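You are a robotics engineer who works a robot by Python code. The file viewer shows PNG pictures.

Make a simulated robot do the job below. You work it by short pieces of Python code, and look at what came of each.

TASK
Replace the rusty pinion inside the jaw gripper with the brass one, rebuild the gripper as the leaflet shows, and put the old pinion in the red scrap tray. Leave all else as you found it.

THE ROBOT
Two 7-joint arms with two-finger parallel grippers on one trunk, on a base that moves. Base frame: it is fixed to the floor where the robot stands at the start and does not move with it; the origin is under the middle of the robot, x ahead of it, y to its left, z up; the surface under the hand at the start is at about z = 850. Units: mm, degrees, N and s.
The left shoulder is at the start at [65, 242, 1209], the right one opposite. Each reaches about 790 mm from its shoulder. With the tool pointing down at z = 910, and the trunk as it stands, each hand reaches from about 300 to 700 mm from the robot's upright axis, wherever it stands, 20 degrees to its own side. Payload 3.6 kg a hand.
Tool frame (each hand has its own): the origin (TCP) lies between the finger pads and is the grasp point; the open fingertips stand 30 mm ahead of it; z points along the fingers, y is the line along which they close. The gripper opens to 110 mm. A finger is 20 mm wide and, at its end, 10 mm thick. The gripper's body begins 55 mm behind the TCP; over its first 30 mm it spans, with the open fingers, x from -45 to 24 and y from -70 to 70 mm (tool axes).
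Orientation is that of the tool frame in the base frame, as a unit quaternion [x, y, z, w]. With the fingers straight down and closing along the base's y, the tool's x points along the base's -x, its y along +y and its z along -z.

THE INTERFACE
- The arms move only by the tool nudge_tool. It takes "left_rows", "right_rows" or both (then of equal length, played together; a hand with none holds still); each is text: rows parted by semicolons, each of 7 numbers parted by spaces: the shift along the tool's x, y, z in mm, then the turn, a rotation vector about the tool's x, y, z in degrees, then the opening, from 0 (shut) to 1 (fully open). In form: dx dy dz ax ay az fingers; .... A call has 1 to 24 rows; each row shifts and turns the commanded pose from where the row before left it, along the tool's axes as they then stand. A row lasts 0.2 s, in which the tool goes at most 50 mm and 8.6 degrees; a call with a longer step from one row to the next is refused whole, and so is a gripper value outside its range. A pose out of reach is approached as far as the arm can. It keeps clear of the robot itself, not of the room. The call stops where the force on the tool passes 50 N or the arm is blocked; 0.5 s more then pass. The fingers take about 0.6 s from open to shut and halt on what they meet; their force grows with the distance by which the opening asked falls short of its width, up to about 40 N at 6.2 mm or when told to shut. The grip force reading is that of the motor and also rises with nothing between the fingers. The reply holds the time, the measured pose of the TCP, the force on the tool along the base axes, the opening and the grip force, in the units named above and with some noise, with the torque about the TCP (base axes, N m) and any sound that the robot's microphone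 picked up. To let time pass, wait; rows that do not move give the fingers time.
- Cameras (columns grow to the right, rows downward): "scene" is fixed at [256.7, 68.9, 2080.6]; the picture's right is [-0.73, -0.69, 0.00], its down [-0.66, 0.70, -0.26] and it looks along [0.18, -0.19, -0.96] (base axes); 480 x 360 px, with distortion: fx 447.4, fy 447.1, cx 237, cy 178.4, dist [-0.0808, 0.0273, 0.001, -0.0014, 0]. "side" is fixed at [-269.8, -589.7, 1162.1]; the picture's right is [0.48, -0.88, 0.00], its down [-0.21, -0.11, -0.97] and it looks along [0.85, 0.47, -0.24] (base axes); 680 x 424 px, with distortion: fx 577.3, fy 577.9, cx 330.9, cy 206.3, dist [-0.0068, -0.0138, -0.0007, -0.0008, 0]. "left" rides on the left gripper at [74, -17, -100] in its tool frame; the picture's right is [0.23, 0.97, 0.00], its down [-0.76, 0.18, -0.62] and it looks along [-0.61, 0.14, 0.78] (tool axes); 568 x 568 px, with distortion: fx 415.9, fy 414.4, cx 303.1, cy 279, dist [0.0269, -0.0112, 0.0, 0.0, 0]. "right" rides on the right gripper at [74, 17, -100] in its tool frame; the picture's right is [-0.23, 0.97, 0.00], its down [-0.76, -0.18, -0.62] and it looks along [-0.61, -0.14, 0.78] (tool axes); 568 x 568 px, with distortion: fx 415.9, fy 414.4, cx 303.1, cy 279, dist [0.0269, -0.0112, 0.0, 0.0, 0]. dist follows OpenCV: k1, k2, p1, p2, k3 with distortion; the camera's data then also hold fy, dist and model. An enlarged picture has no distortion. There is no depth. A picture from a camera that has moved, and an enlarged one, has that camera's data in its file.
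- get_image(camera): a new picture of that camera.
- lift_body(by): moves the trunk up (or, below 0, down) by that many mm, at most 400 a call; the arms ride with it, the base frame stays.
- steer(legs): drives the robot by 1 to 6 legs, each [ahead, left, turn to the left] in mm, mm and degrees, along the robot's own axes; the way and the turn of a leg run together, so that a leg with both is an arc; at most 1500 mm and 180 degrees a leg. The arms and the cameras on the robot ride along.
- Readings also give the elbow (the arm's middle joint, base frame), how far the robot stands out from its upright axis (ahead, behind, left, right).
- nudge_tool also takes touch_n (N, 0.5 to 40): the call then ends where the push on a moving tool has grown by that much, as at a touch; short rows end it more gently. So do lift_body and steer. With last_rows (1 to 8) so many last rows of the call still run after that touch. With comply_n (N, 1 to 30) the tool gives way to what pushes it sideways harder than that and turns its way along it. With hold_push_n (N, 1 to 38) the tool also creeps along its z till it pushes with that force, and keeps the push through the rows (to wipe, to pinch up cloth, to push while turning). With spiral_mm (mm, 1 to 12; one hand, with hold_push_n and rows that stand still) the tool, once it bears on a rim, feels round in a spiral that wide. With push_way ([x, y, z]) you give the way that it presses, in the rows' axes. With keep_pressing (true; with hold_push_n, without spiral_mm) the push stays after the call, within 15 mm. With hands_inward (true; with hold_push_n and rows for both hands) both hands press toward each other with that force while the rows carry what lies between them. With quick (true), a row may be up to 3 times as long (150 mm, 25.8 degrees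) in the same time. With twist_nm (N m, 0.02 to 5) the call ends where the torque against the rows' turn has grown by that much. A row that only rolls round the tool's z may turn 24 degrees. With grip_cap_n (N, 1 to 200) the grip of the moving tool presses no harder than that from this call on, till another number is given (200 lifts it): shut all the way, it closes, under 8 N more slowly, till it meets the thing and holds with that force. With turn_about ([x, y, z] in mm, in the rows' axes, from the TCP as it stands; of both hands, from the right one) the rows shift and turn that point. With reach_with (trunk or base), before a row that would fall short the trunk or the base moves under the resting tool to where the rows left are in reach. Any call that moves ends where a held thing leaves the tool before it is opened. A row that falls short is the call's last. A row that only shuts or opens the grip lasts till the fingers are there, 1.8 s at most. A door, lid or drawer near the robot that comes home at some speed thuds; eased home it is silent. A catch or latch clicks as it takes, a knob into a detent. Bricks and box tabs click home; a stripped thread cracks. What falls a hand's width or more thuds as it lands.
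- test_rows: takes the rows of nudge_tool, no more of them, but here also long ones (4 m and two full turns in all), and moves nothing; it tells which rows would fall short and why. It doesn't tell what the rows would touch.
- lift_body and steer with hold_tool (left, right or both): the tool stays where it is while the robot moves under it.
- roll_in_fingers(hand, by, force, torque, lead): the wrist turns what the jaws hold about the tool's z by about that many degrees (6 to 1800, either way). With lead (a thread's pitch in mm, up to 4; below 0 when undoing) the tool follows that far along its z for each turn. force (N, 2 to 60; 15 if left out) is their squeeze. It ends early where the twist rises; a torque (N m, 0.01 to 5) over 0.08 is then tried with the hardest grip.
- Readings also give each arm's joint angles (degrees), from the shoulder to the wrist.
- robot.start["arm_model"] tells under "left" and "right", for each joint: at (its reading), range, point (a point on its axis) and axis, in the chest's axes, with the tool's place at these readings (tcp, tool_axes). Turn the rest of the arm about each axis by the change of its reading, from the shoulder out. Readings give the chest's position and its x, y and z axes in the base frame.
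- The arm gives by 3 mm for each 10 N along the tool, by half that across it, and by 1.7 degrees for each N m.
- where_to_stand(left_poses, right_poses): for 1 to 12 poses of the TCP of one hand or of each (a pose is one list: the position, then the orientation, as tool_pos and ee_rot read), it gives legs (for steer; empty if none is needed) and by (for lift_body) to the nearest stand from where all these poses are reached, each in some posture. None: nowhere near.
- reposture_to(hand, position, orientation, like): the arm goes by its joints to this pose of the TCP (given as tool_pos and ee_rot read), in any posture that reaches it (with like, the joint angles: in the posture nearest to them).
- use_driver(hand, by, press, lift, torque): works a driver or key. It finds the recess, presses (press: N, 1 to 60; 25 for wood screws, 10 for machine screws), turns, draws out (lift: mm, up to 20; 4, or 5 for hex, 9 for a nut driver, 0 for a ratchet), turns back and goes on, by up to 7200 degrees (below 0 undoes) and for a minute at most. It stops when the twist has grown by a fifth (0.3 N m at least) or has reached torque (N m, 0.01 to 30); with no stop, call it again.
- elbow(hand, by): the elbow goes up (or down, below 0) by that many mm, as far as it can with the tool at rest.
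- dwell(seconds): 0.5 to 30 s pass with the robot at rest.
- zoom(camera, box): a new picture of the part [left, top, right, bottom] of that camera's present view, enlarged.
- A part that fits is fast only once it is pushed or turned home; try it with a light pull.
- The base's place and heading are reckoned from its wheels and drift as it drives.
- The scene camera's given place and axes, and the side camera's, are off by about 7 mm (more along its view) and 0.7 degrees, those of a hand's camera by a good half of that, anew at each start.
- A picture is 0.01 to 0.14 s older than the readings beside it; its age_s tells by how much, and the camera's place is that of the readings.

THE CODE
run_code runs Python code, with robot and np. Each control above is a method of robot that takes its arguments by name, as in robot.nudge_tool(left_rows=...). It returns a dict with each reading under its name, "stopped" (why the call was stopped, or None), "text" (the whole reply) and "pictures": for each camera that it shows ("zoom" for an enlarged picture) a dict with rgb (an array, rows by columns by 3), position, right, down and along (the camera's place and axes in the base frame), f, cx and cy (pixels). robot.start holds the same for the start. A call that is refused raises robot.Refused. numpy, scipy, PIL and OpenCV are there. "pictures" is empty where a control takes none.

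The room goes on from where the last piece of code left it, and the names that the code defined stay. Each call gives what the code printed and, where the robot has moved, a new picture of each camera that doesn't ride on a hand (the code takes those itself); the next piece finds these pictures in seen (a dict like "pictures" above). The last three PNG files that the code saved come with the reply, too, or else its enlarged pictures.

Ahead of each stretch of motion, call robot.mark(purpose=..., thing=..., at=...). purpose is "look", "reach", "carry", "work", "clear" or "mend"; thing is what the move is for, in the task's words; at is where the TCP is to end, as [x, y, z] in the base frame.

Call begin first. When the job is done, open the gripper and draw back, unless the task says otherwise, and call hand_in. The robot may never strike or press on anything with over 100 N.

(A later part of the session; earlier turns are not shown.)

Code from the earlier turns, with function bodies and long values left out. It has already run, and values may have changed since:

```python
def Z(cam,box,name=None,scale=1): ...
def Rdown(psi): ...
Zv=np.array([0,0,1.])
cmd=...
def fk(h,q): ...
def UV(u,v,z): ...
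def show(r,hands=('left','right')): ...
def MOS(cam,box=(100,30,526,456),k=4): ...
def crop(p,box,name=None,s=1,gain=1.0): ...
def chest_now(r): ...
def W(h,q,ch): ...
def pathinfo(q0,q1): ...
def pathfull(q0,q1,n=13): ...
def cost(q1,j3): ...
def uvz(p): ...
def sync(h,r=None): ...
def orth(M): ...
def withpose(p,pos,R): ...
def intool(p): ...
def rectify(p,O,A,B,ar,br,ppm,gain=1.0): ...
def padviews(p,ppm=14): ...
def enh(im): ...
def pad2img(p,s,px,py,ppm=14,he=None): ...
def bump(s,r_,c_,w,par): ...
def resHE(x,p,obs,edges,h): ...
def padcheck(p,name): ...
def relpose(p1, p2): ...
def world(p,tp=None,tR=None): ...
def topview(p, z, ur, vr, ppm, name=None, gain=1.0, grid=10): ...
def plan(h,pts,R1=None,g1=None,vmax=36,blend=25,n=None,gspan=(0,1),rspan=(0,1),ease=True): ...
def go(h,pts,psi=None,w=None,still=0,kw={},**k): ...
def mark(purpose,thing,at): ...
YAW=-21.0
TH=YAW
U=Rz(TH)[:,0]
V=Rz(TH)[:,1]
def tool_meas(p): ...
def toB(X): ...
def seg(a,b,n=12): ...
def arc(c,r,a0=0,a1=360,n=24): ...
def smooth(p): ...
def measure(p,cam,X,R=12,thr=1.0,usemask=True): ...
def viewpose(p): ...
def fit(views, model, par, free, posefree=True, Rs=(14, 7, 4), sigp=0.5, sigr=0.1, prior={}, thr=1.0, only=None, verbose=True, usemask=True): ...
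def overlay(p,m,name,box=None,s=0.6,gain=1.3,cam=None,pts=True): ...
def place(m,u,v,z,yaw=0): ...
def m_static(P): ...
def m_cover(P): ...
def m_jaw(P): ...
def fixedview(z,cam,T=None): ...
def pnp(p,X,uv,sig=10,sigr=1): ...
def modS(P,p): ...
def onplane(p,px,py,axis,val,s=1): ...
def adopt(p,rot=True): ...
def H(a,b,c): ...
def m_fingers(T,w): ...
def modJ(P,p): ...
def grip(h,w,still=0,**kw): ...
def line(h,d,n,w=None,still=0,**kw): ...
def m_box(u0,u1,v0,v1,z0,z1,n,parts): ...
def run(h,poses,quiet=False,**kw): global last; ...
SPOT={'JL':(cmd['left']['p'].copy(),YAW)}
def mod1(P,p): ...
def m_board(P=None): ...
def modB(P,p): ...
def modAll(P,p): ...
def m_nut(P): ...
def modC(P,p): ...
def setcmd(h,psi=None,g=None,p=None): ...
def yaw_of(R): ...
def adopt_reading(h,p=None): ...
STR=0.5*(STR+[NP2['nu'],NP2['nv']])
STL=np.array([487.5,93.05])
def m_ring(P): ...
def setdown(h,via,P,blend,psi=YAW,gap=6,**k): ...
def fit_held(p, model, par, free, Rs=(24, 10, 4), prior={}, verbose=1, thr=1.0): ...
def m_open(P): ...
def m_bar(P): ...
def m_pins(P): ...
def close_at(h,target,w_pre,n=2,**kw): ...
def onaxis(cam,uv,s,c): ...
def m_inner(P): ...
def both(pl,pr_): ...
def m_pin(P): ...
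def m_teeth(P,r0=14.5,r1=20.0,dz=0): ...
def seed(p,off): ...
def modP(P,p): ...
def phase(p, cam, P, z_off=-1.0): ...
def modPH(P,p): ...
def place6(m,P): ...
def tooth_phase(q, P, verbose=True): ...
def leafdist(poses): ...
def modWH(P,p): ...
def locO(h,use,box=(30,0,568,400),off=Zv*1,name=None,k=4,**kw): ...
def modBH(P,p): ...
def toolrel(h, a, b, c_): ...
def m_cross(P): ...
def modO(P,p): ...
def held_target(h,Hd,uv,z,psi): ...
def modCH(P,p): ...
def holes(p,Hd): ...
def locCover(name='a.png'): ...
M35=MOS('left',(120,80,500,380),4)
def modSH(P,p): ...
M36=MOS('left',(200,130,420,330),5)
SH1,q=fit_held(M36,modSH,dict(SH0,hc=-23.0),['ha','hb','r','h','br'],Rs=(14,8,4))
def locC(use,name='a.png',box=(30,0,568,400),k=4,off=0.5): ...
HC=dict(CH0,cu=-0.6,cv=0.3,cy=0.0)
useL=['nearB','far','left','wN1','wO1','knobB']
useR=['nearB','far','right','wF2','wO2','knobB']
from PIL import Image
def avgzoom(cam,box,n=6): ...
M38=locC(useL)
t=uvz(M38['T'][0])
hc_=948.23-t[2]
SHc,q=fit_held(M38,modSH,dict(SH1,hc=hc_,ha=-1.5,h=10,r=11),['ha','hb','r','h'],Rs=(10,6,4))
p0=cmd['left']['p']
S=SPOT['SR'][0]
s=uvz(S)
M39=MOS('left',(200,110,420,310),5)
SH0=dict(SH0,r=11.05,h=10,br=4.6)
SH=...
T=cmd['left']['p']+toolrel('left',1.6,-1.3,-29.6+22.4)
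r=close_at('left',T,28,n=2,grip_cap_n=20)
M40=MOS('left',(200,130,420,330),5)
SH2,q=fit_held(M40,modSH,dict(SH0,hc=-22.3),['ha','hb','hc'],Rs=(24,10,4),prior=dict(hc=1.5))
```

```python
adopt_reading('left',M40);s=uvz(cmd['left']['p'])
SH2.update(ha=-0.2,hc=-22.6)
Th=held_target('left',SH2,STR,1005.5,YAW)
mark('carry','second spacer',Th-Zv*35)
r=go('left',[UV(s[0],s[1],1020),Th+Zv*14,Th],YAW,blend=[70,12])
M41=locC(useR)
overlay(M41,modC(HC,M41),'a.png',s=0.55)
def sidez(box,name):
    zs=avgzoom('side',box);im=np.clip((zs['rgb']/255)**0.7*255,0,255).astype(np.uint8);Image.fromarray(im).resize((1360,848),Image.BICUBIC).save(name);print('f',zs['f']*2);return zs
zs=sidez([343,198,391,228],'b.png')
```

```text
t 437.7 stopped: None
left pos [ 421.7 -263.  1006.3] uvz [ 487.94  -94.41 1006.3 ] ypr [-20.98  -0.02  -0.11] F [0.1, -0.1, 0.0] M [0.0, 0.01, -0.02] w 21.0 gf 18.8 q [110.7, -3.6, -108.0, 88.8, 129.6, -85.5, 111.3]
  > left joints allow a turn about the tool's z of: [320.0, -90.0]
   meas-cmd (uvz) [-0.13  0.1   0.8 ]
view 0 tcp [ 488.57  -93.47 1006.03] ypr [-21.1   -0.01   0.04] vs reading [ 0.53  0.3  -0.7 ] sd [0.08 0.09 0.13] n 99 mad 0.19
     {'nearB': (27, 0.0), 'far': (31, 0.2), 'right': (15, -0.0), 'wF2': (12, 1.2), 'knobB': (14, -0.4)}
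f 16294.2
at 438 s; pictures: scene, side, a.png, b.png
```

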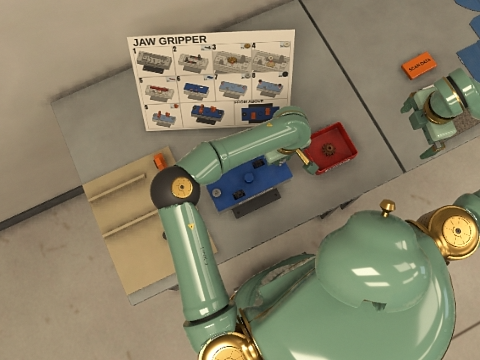

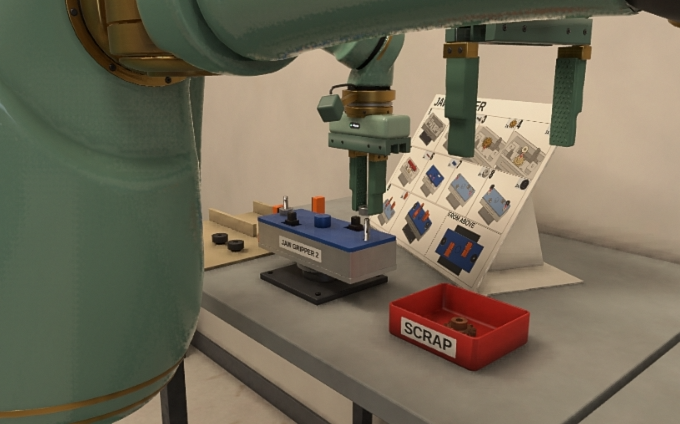

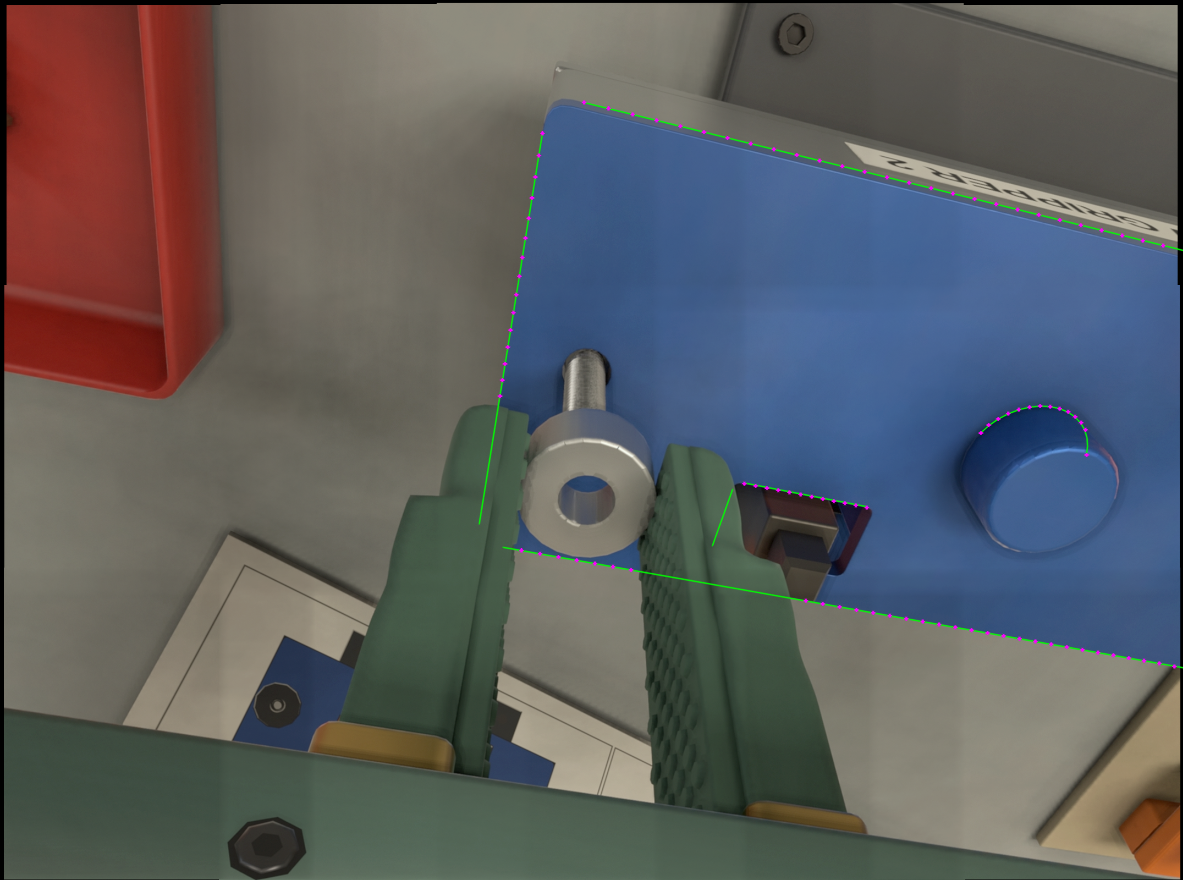

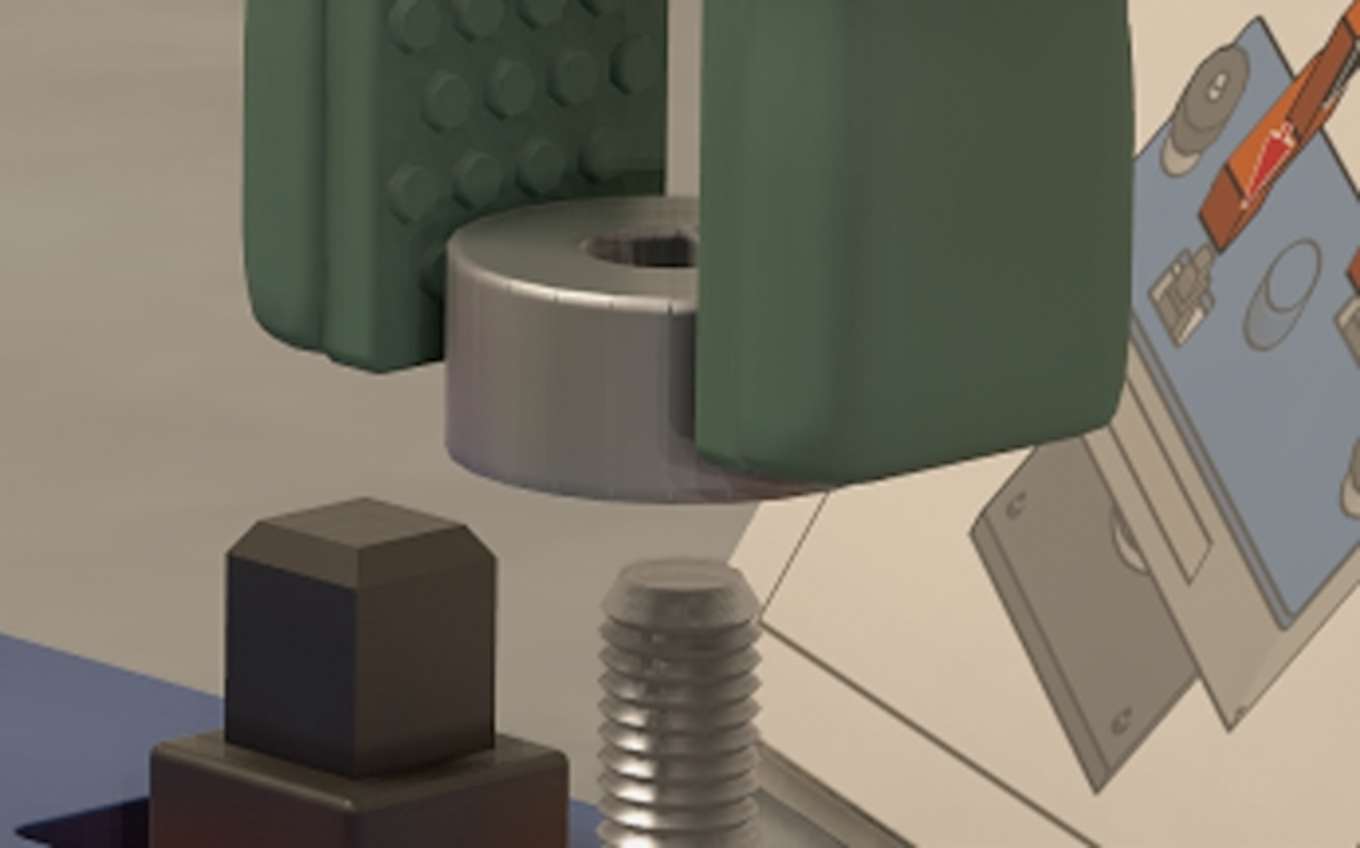

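```python
adopt(M41)
P0=cmd['left']['p']-U*0.2-V*0.8;Rc=Rdown(YAW)
zs_=[1004.5,1002.5,1001,999.5,998,996,993,989,985,981,977,974,972,970.5,969,967.8]
poses=[(P0+Zv*(z-P0[2]),Rc,0) for z in zs_]
r=run('left',poses,touch_n=4)
Z('left',[150,100,450,400],'a.png');Z('side',[335,205,405,255],'b.png')
```

```text
t 440.5 stopped: stopped in row 11 (left hand): the force on the tool changed by as much as was asked; the commanded pose now lies on the row's line, as far along as the tool got
left pos [ 421.4 -263.2  983.6] uvz [487.73 -94.7  983.6 ] ypr [-20.98   0.     0.  ] F [0.3, 1.3, -0.3] M [0.02, 0.02, -0.02] w 21.0 gf 19.6 q [108.0, -4.4, -109.5, 88.2, 126.4, -83.5, 111.2]
  > left joints allow a turn about the tool's z of: [320.0, -90.0]
  > stopped in row 11 (left hand): the force on the tool changed by as much as was asked; the commanded pose now lies on the row's line, as far along as the tool got
   meas-cmd (uvz) [-0.63 -0.44  0.  ]
at 441 s; pictures: scene, side, a.png, b.png
```

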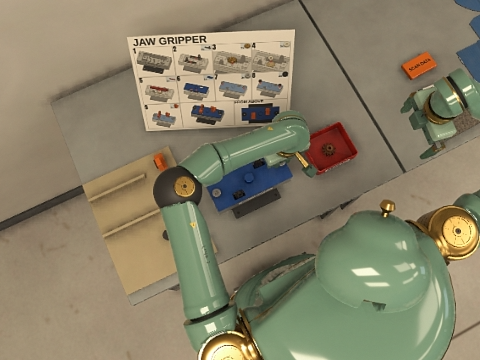

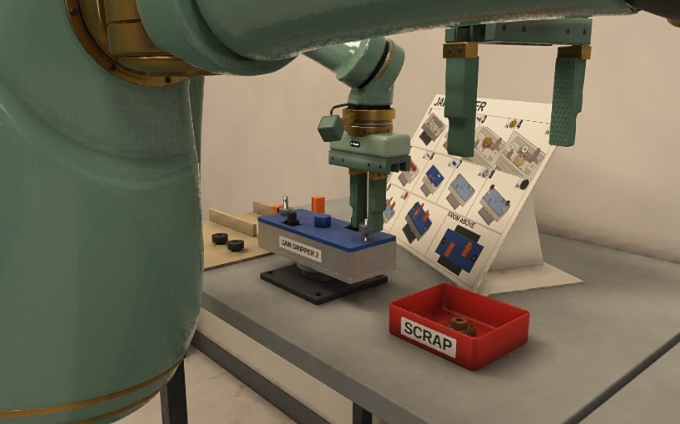

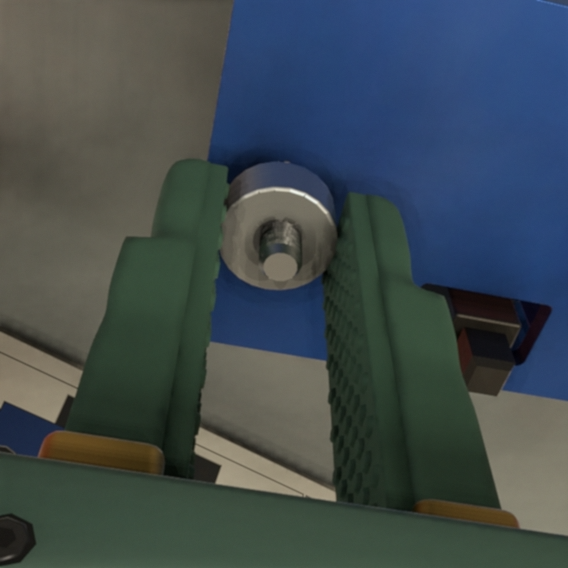

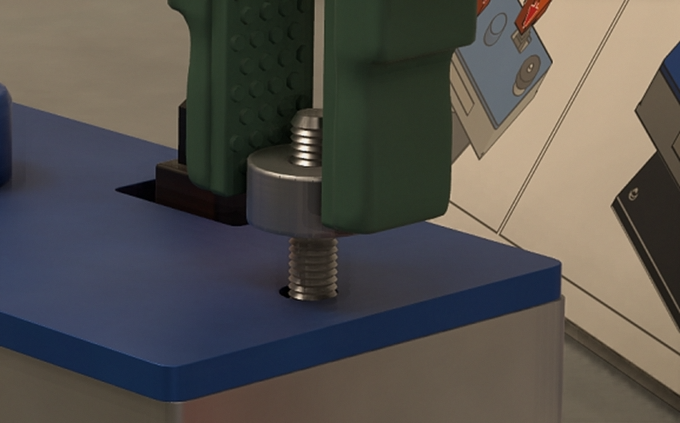

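```python
P0=cmd['left']['p']+V*0.2+U*0.0
zs_=[981,978,975,972.5,970.5,969,967.6]
poses=[(P0+Zv*(z-P0[2]),Rc,0) for z in zs_]
r=run('left',poses,touch_n=7)
Z('side',[335,205,405,255],'b.png')
```

```text
t 442.6 stopped: stopped in row 7 (left hand): the force on the tool changed by as much as was asked; the commanded pose now lies on the row's line, as far along as the tool got
left pos [ 421.1 -263.3  970.2] uvz [487.49 -94.9  970.2 ] ypr [-20.98  -0.02  -0.11] F [0.2, -0.8, 1.3] M [-0.04, -0.03, 0.03] w 21.0 gf 19.6 q [106.6, -4.6, -110.4, 87.9, 124.6, -82.4, 111.1]
  > left joints allow a turn about the tool's z of: [320.0, -90.0]
  > stopped in row 7 (left hand): the force on the tool changed by as much as was asked; the commanded pose now lies on the row's line, as far along as the tool got
   meas-cmd (uvz) [-0.88 -0.84  0.  ]
at 443 s; pictures: scene, side, b.png
```

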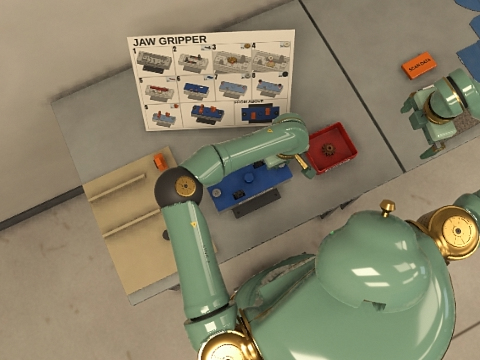

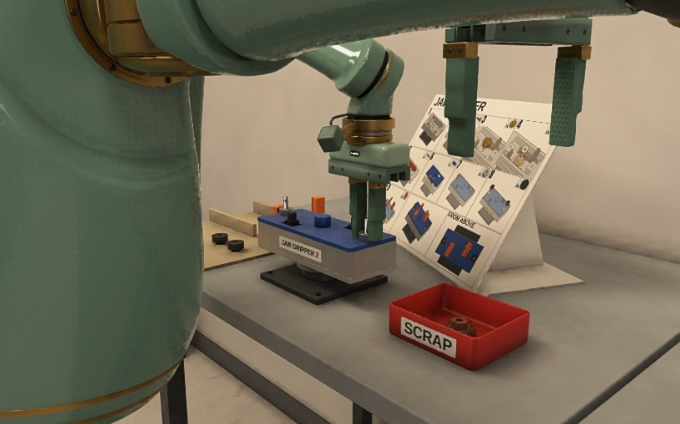

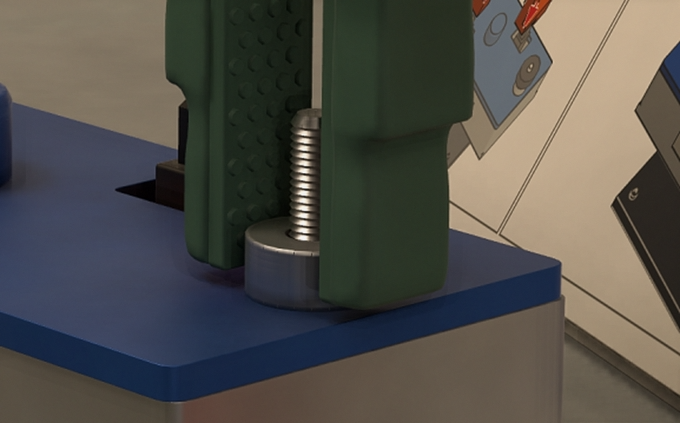

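```python
M42=locC(useR)
adopt_reading('left',M42);t=uvz(cmd['left']['p'])
p0=cmd['left']['p'];mark('clear','second spacer',p0+Zv*40)
grip('left',32)
S=SPOT['NL'][0];mark('reach','first thumb nut',S)
s=uvz(S)
r=go('left',[UV(t[0],t[1],1016),UV(s[0],s[1],1016),UV(s[0],s[1],901)],YAW,42,blend=[14,45],gspan=(0.2,0.6))
M43=MOS('left',(190,110,430,330),5);M43['id']=43
def modNH(P,p):
    m={}
    for i in range(12):
        a0,a1=np.radians(15+30*i),np.radians(45+30*i)
        A=P['r']*np.array([np.cos(a0),np.sin(a0),0]);B=P['r']*np.array([np.cos(a1),np.sin(a1),0])
        mid_=(30+30*i)%360;X=seg(A+(B-A)*0.15,A+(B-A)*0.85,6)
        if mid_ in(0,30,60,300,330): m['t%d'%mid_]=X
        if mid_ in(150,180,210): m['b%d'%mid_]=X-[0,0,P['h']];m['t%d'%mid_]=X
    m['hN']=arc((0,0,0),P['br'],120,240,10)
    m=place6(m,P);return {k:m[k] for k in P.get('use',m)}
NH0=dict(ha=0,hb=0,hc=-27.5,hy=0,hp=0,hq=0,r=15.0,h=10.7,br=4.2)
q=dict(M43);q['T']=(np.zeros(3),Rdown(TH));overlay(q,modNH(NH0,q),'a.png',s=0.8);print(uvz(tool_meas(M43)[0]))
```

```text
view 0 tcp [487.88 -94.8  970.09] ypr [-21.13  -0.08  -0.  ] vs reading [0.25 0.41 0.15] sd [0.05 0.05 0.12] n 80 mad 0.28
     {'nearB': (22, -0.0), 'far': (25, 0.3), 'right': (10, -0.1), 'wF2': (10, 1.4), 'knobB': (13, -0.3)}
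t 443.5 stopped: None
left pos [ 421.  -263.2  970.1] uvz [487.36 -94.85 970.1 ] ypr [-20.98  -0.02  -0.11] F [0.5, 0.1, 1.4] M [0.0, 0.0, -0.01] w 32.2 gf 0.0 q [106.6, -4.6, -110.4, 87.9, 124.7, -82.4, 111.1]
  > left joints allow a turn about the tool's z of: [320.0, -90.0]
   meas-cmd (uvz) [-0.27  0.36  0.16]
t 447.7 stopped: None
left pos [495.8  23.3 899. ] uvz [454.52 199.43 899.  ] ypr [-21.2    0.06   0.34] F [-0.3, 0.5, -1.1] M [0.0, 0.03, 0.01] w 42.2 gf 0.0 q [101.2, 48.2, -120.7, 122.6, 98.6, -77.6, 97.0]
  > left joints allow a turn about the tool's z of: [270.0, -70.0]
   meas-cmd (uvz) [-0.71 -0.34 -2.  ]
[455.16 199.47 899.7 ]
at 448 s; pictures: scene, side, a.png
```

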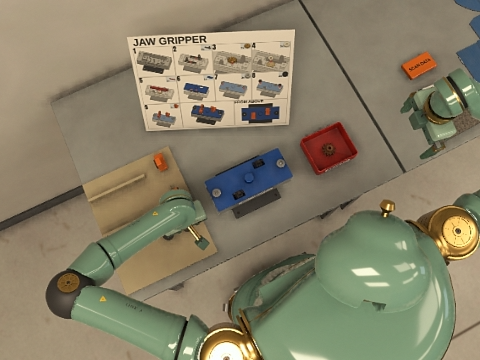

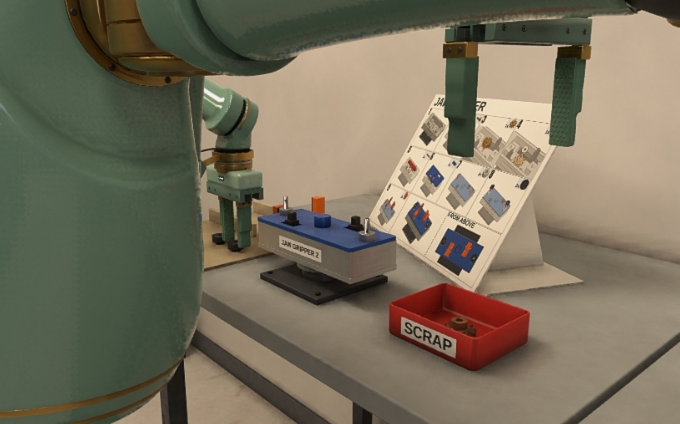

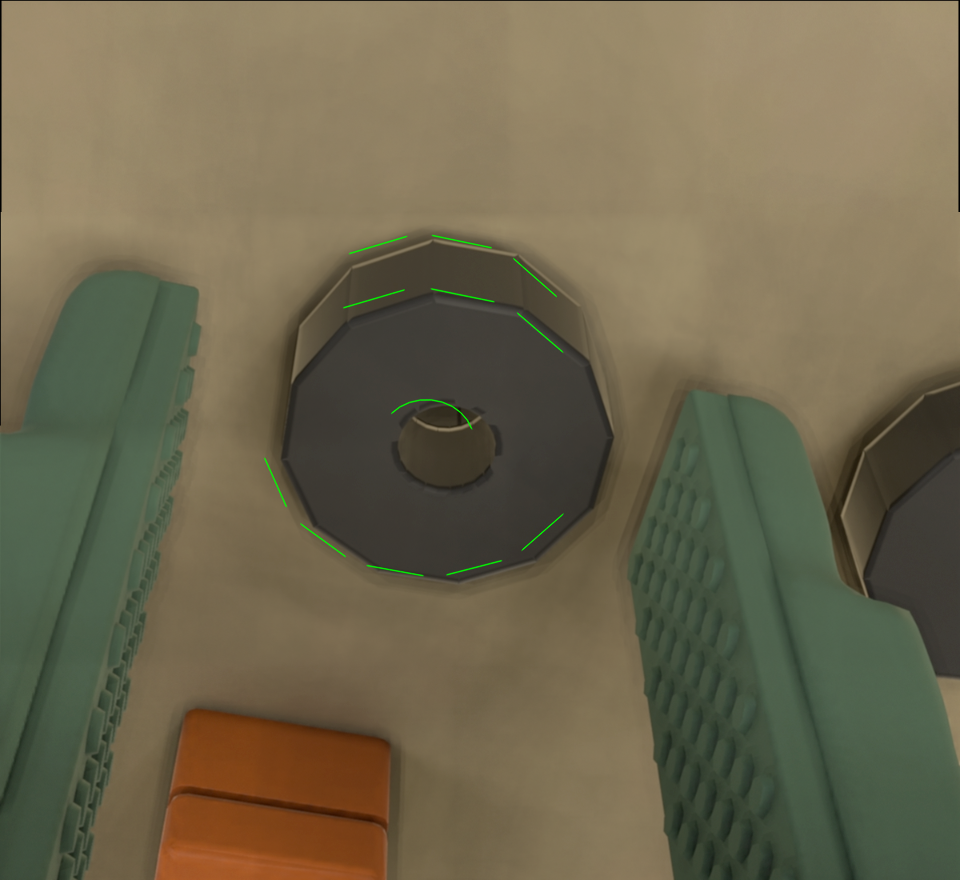

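```python
NH,q=fit_held(M43,modNH,dict(NH0,ha=-0.3,hb=1.8,hc=-26.3),['ha','hb','hc','hy','h','br'],Rs=(20,8,4),prior=dict(hc=1.0),thr=0.6)
overlay(q,modNH(NH,q),'a.png',s=0.8)
```

```text
held: {'ha': -0.25, 'hb': 1.73, 'hc': -26.94, 'hy': 1.78, 'h': 9.55, 'br': 4.08} n 76 mad 0.27
at 448 s; pictures: a.png
```

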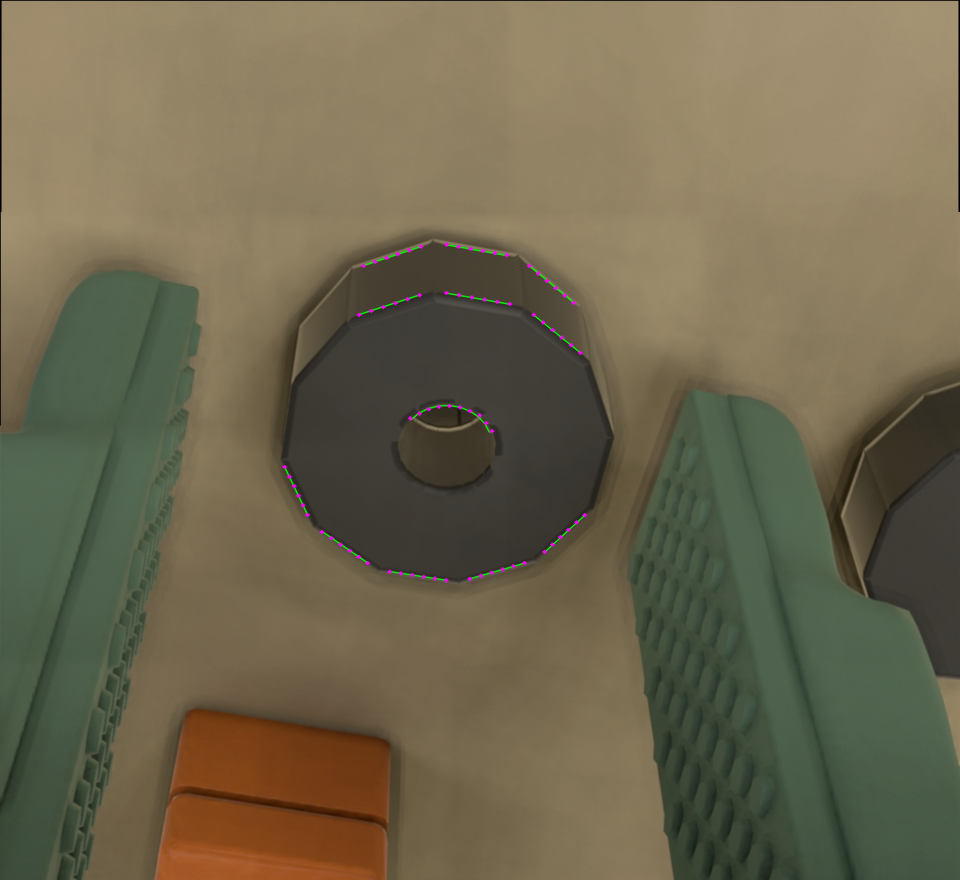

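```python
adopt_reading('left',M43)
T=cmd['left']['p']+toolrel('left',-0.4,1.7,-26.6+17.3);print(uvz(T))
cmd_R=cmd['left']['R'].copy()
poses=plan('left',[T],Rdown(YAW),35/110,n=3)
r=run('left',poses+[(T,Rdown(YAW),35/110),(T,Rdown(YAW),0)],grip_cap_n=30)
M44=MOS('left',(190,120,430,340),5);M44['id']=44
NH0.update(h=9.55,br=4.08)
useN=['t0','t30','t330','b150','b180','b210','t150','t180','t210','hN']
NH1,q=fit_held(M44,modNH,dict(NH0,hc=-17.3,use=useN),['ha','hb','hc','hy'],Rs=(20,8,4),prior=dict(hc=1.0),thr=0.6)
overlay(q,modNH(NH1,q),'a.png',s=0.7);print(uvz(tool_meas(M44)[0]))
```

```text
[454.76 201.21 890.41]
t 449.3 stopped: None
left pos [496.6  25.6 890.5] uvz [454.44 201.87 890.5 ] ypr [-20.62   0.03  -0.47] F [0.0, -0.1, 1.3] M [-0.02, -0.01, 0.0] w 28.8 gf 27.4 q [99.8, 48.7, -120.7, 122.0, 97.1, -76.3, 96.5]
  > left joints allow a turn about the tool's z of: [270.0, -70.0]
   meas-cmd (uvz) [-0.32  0.65  0.09]
held: {'ha': -0.21, 'hb': -0.08, 'hc': -18.72, 'hy': 1.51} n 64 mad 0.45
[454.81 201.88 891.15]
at 449 s; pictures: scene, side, a.png
```

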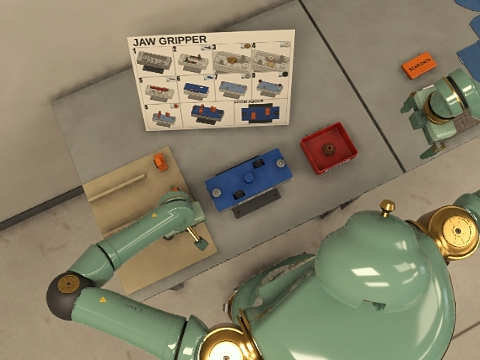

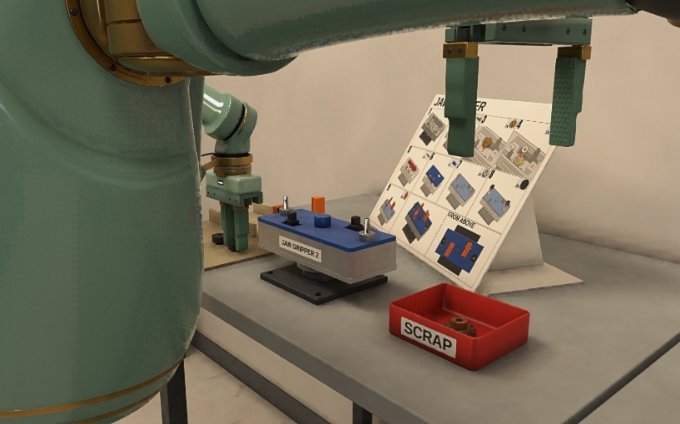

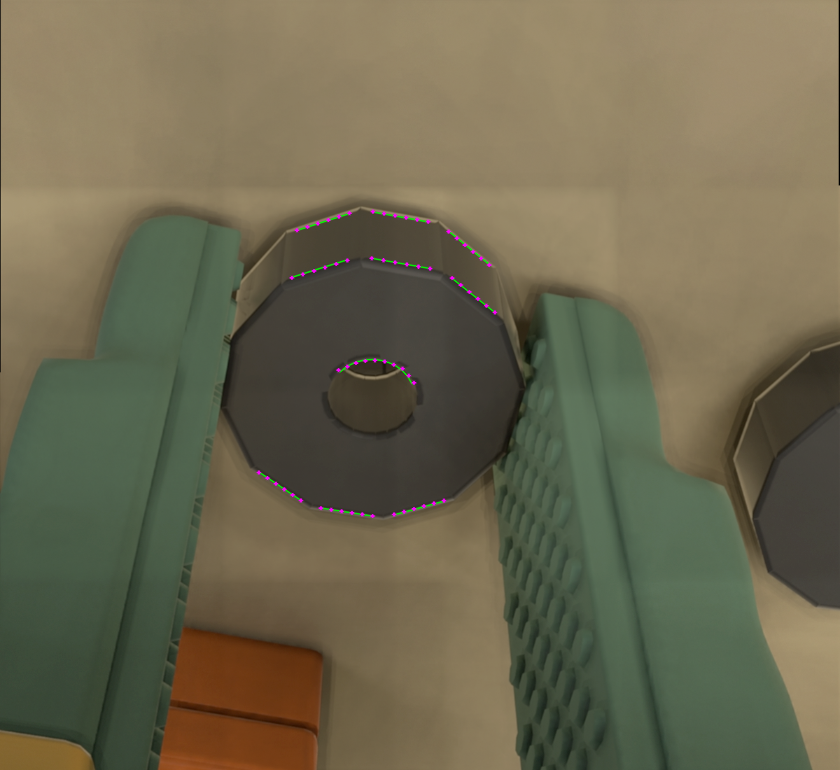

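```python
adopt_reading('left',M44);s=uvz(cmd['left']['p'])
NH1.update(ha=-0.5,hb=0,hc=-18.2)
Th=held_target('left',NH1,STL,1007,YAW)
mark('carry','first thumb nut',Th-Zv*20)
r=go('left',[UV(s[0],s[1],1021),Th+Zv*14,Th],YAW,blend=[45,12])
M45=locC(useL)
overlay(M45,modC(HC,M45),'a.png',s=0.55)
zs=sidez([261,180,309,210],'b.png')
```

```text
t 451.6 stopped: None
left pos [ 486.8  -89.3 1007.6] uvz [ 486.47   91.08 1007.6 ] ypr [-21.09  -0.36  -0.05] F [-0.7, 0.2, 0.1] M [-0.07, 0.03, 0.0] w 28.8 gf 27.7 q [114.4, 29.3, -112.8, 115.5, 122.0, -84.1, 104.9]
  > left joints allow a turn about the tool's z of: [320.0, -90.0]
   meas-cmd (uvz) [-1.53 -1.97  0.6 ]
view 0 tcp [ 488.09   90.25 1008.51] ypr [-21.08  -0.3   -0.01] vs reading [ 1.47 -0.43  0.04] sd [0.1  0.1  0.13] n 89 mad 0.30
     {'nearB': (20, 0.1), 'far': (19, -0.3), 'left': (17, -0.4), 'wN1': (12, 0.3), 'wO1': (8, -0.7), 'knobB': (13, -0.1)}
f 16339.8
at 452 s; pictures: scene, side, a.png, b.png
```

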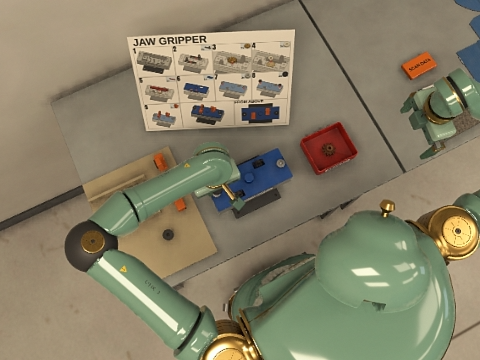

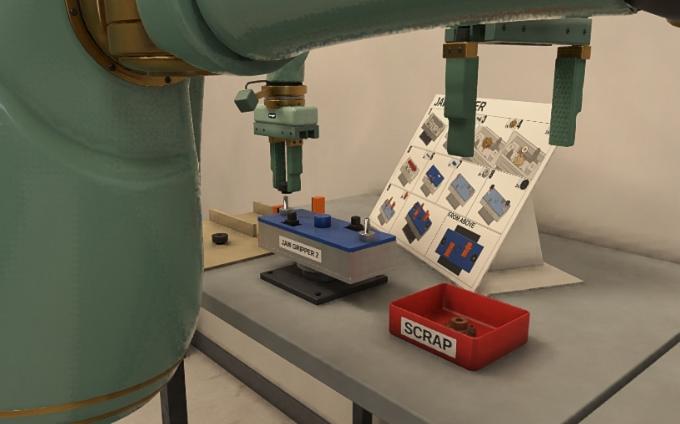

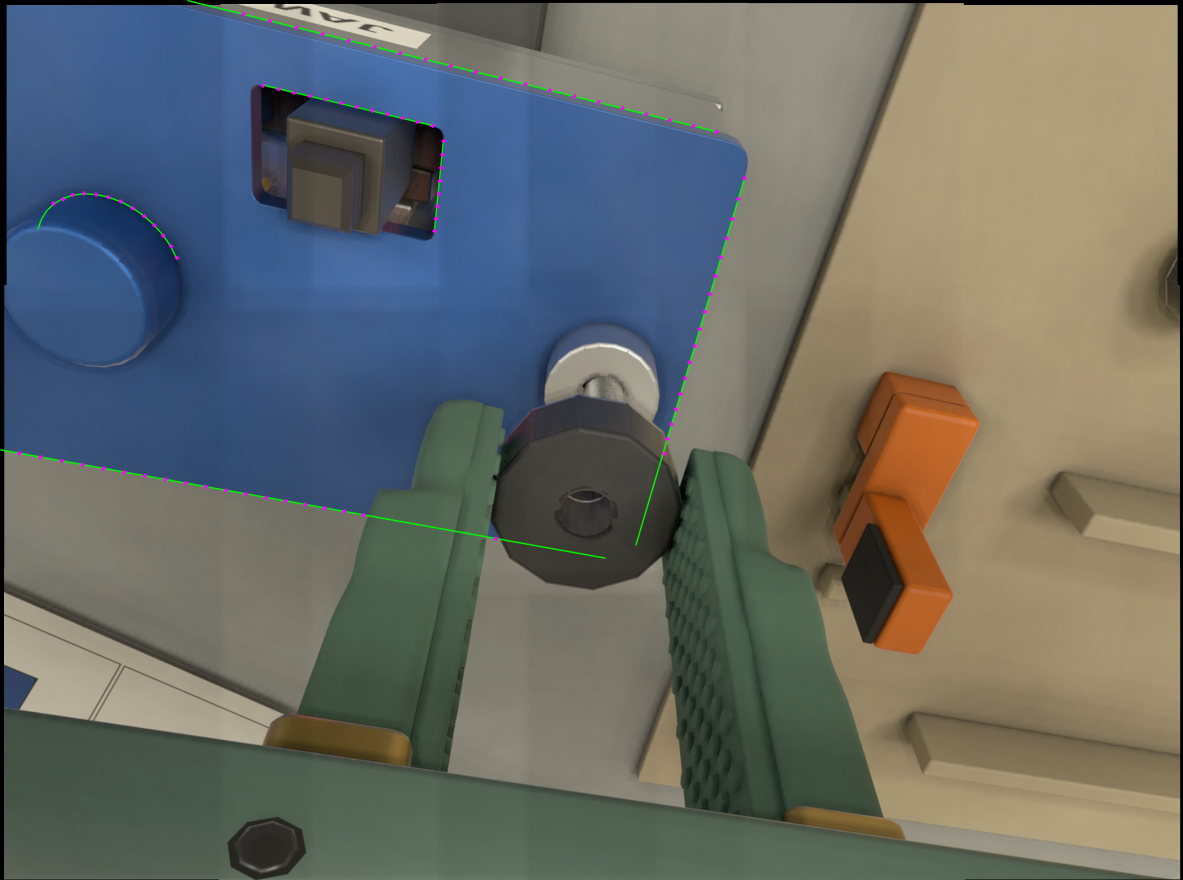

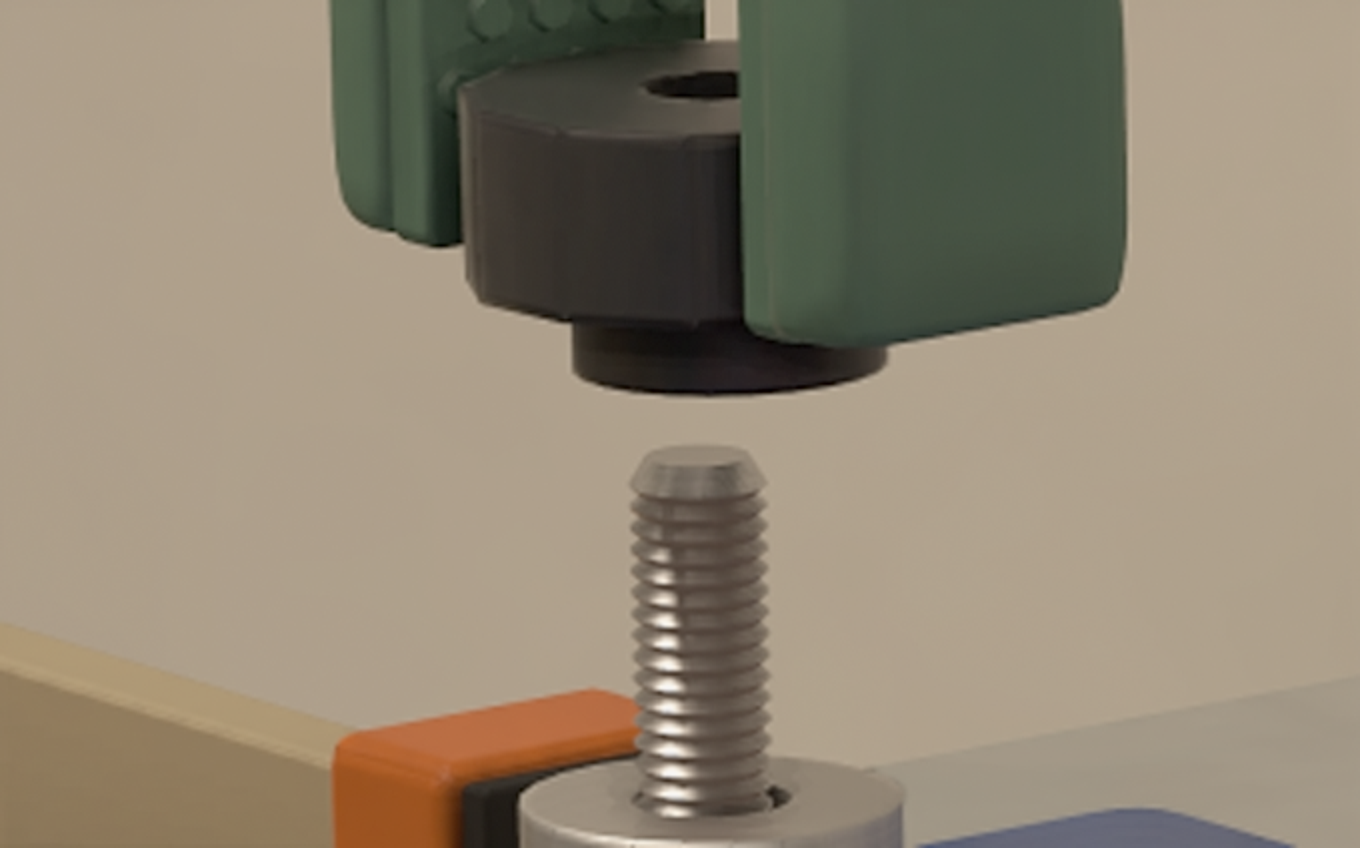

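```python
adopt(M45)
Th=held_target('left',NH1,STL,1005.2,YAW)-U*0.1
r=go('left',[Th],YAW,n=3)
M46=locC(useL)
zs=sidez([261,180,309,210],'b.png')
```

```text
t 452.6 stopped: None
left pos [ 489.   -86.7 1004.7] uvz [ 487.59   94.3  1004.7 ] ypr [-21.09   0.04   0.23] F [0.4, 0.2, -0.5] M [0.0, 0.03, 0.04] w 28.8 gf 27.9 q [113.9, 29.7, -113.2, 115.3, 121.9, -84.2, 104.3]
  > left joints allow a turn about the tool's z of: [320.0, -90.0]
   meas-cmd (uvz) [-0.31  1.25 -0.5 ]
view 0 tcp [ 486.87   94.05 1005.71] ypr [-21.1   -0.03   0.08] vs reading [-0.15 -0.4   0.79] sd [0.1  0.11 0.16] n 77 mad 0.54
     {'nearB': (22, -0.3), 'far': (18, 0.5), 'left': (14, 0.5), 'wN1': (8, 0.2), 'wO1': (7, 2.1), 'knobB': (8, -0.5)}
f 16339.8
at 453 s; pictures: scene, side, b.png
```

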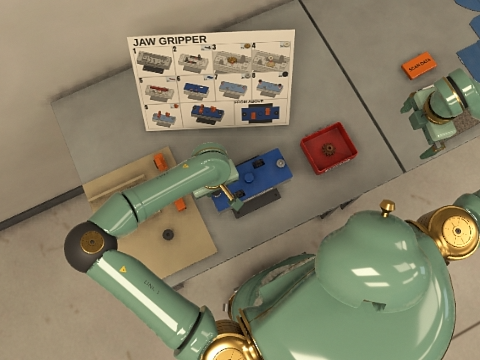

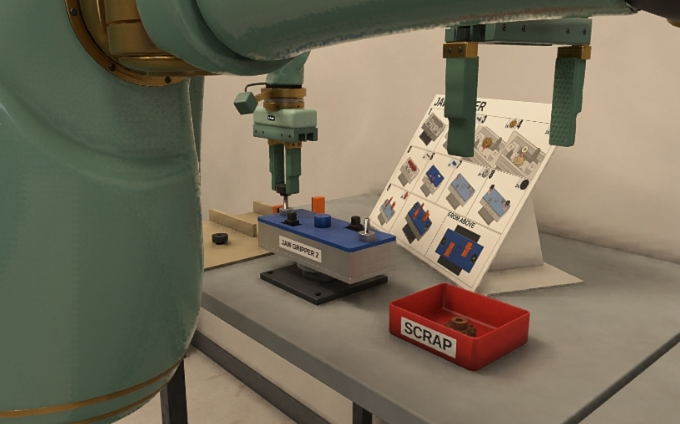

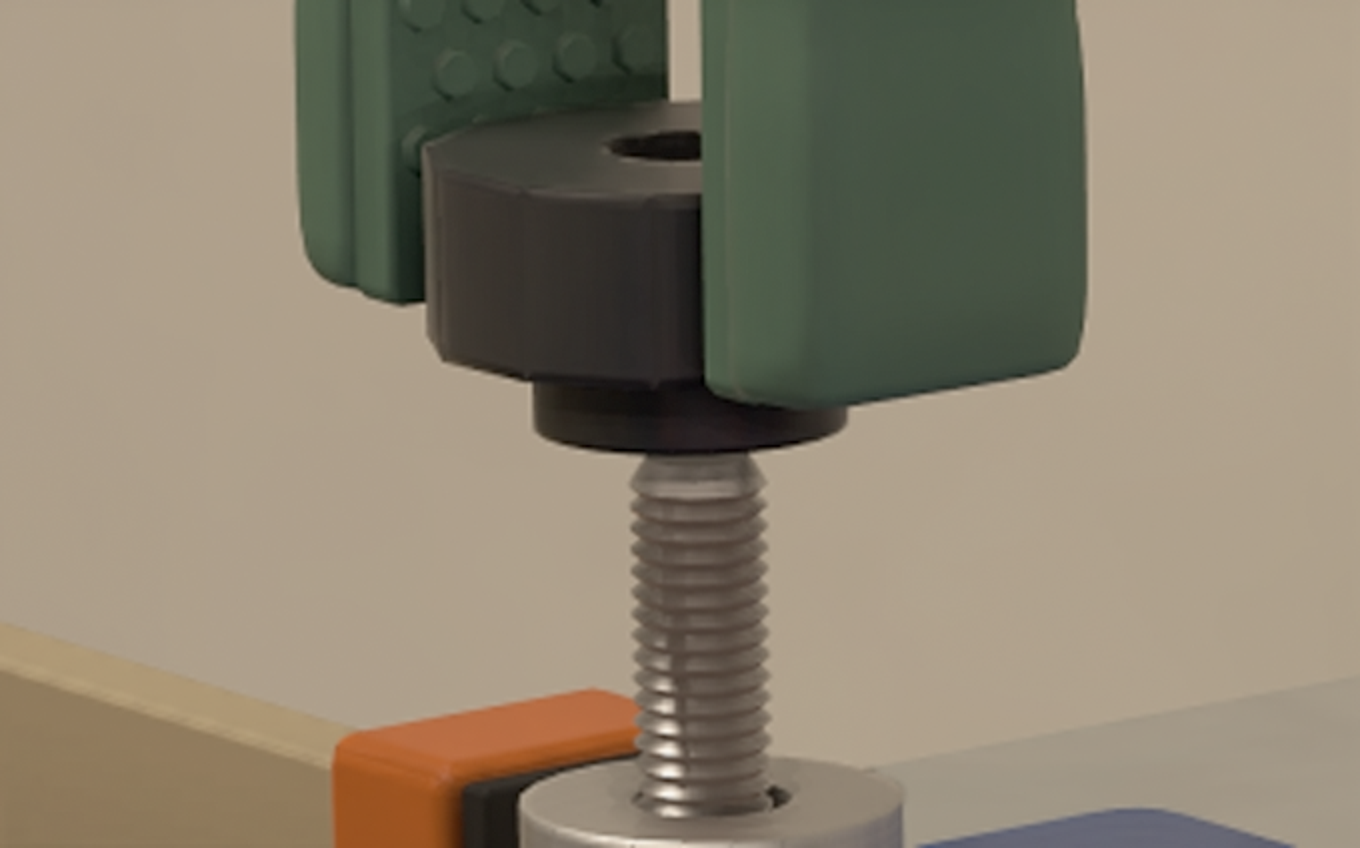

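```python
p=M46
p['T']=(UV(488.0,93.6,1005.1),tool_meas(p)[1]);fit([p],modC,HC,[],Rs=(10,6,4),verbose=2)
overlay(p,modC(HC,p),'a.png',s=0.55)
```

```text
view 0 tcp [ 488.3    93.92 1004.52] ypr [-21.1    0.14   0.29] vs reading [ 1.28 -0.53 -0.4 ] sd [0.1  0.09 0.12] n 88 mad 0.23
     {'nearB': (20, 0.1), 'far': (19, -0.2), 'left': (15, -0.2), 'wN1': (12, 0.2), 'wO1': (8, -0.7), 'knobB': (14, -0.1)}
at 453 s; pictures: a.png
```

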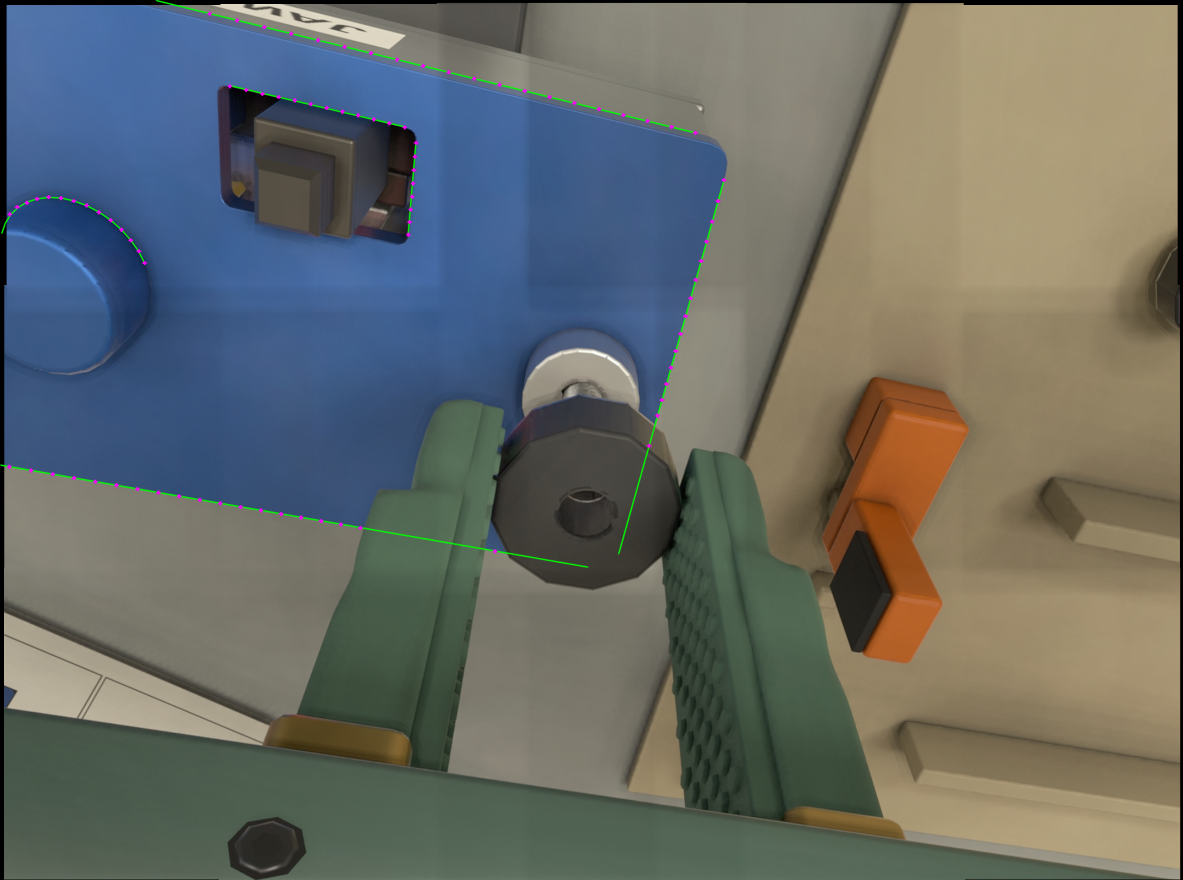

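```python
adopt(M46)
P0=cmd['left']['p']-U*0.25-V*0.85;Rc=Rdown(YAW)
zs_=[1003.8,1002.6,1001.4,1000,998.5,996.5,994.5,992.5,990.5,989,987.5,986,984.5,983]
poses=[(P0+Zv*(z-P0[2]),Rc,0) for z in zs_]
r=run('left',poses,touch_n=7)
M47=locC(useL,off=0.2)
zs=sidez([261,185,309,215],'b.png')
```

```text
t 455.8 stopped: stopped in row 14 (left hand): the force on the tool changed by as much as was asked; the commanded pose now lies on the row's line, as far along as the tool got
left pos [488.  -87.  987.1] uvz [486.77  93.66 987.1 ] ypr [-21.09  -0.23   0.04] F [-0.9, 0.4, 1.3] M [0.02, -0.01, -0.03] w 28.8 gf 27.6 q [111.8, 29.4, -113.9, 115.3, 118.5, -82.6, 104.7]
  > left joints allow a turn about the tool's z of: [310.0, -90.0]
  > stopped in row 14 (left hand): the force on the tool changed by as much as was asked; the commanded pose now lies on the row's line, as far along as the tool got
   meas-cmd (uvz) [-1.28  0.59  0.  ]
view 0 tcp [486.26  93.1  989.37] ypr [-21.16  -0.47  -0.13] vs reading [-0.86 -0.15  2.01] sd [0.08 0.09 0.14] n 82 mad 0.46
     {'nearB': (24, -0.1), 'far': (22, 0.5), 'left': (16, 0.4), 'wN1': (7, -3.2), 'wO1': (7, 3.3), 'knobB': (6, -0.2)}
f 16294.2
at 456 s; pictures: scene, side, b.png
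```

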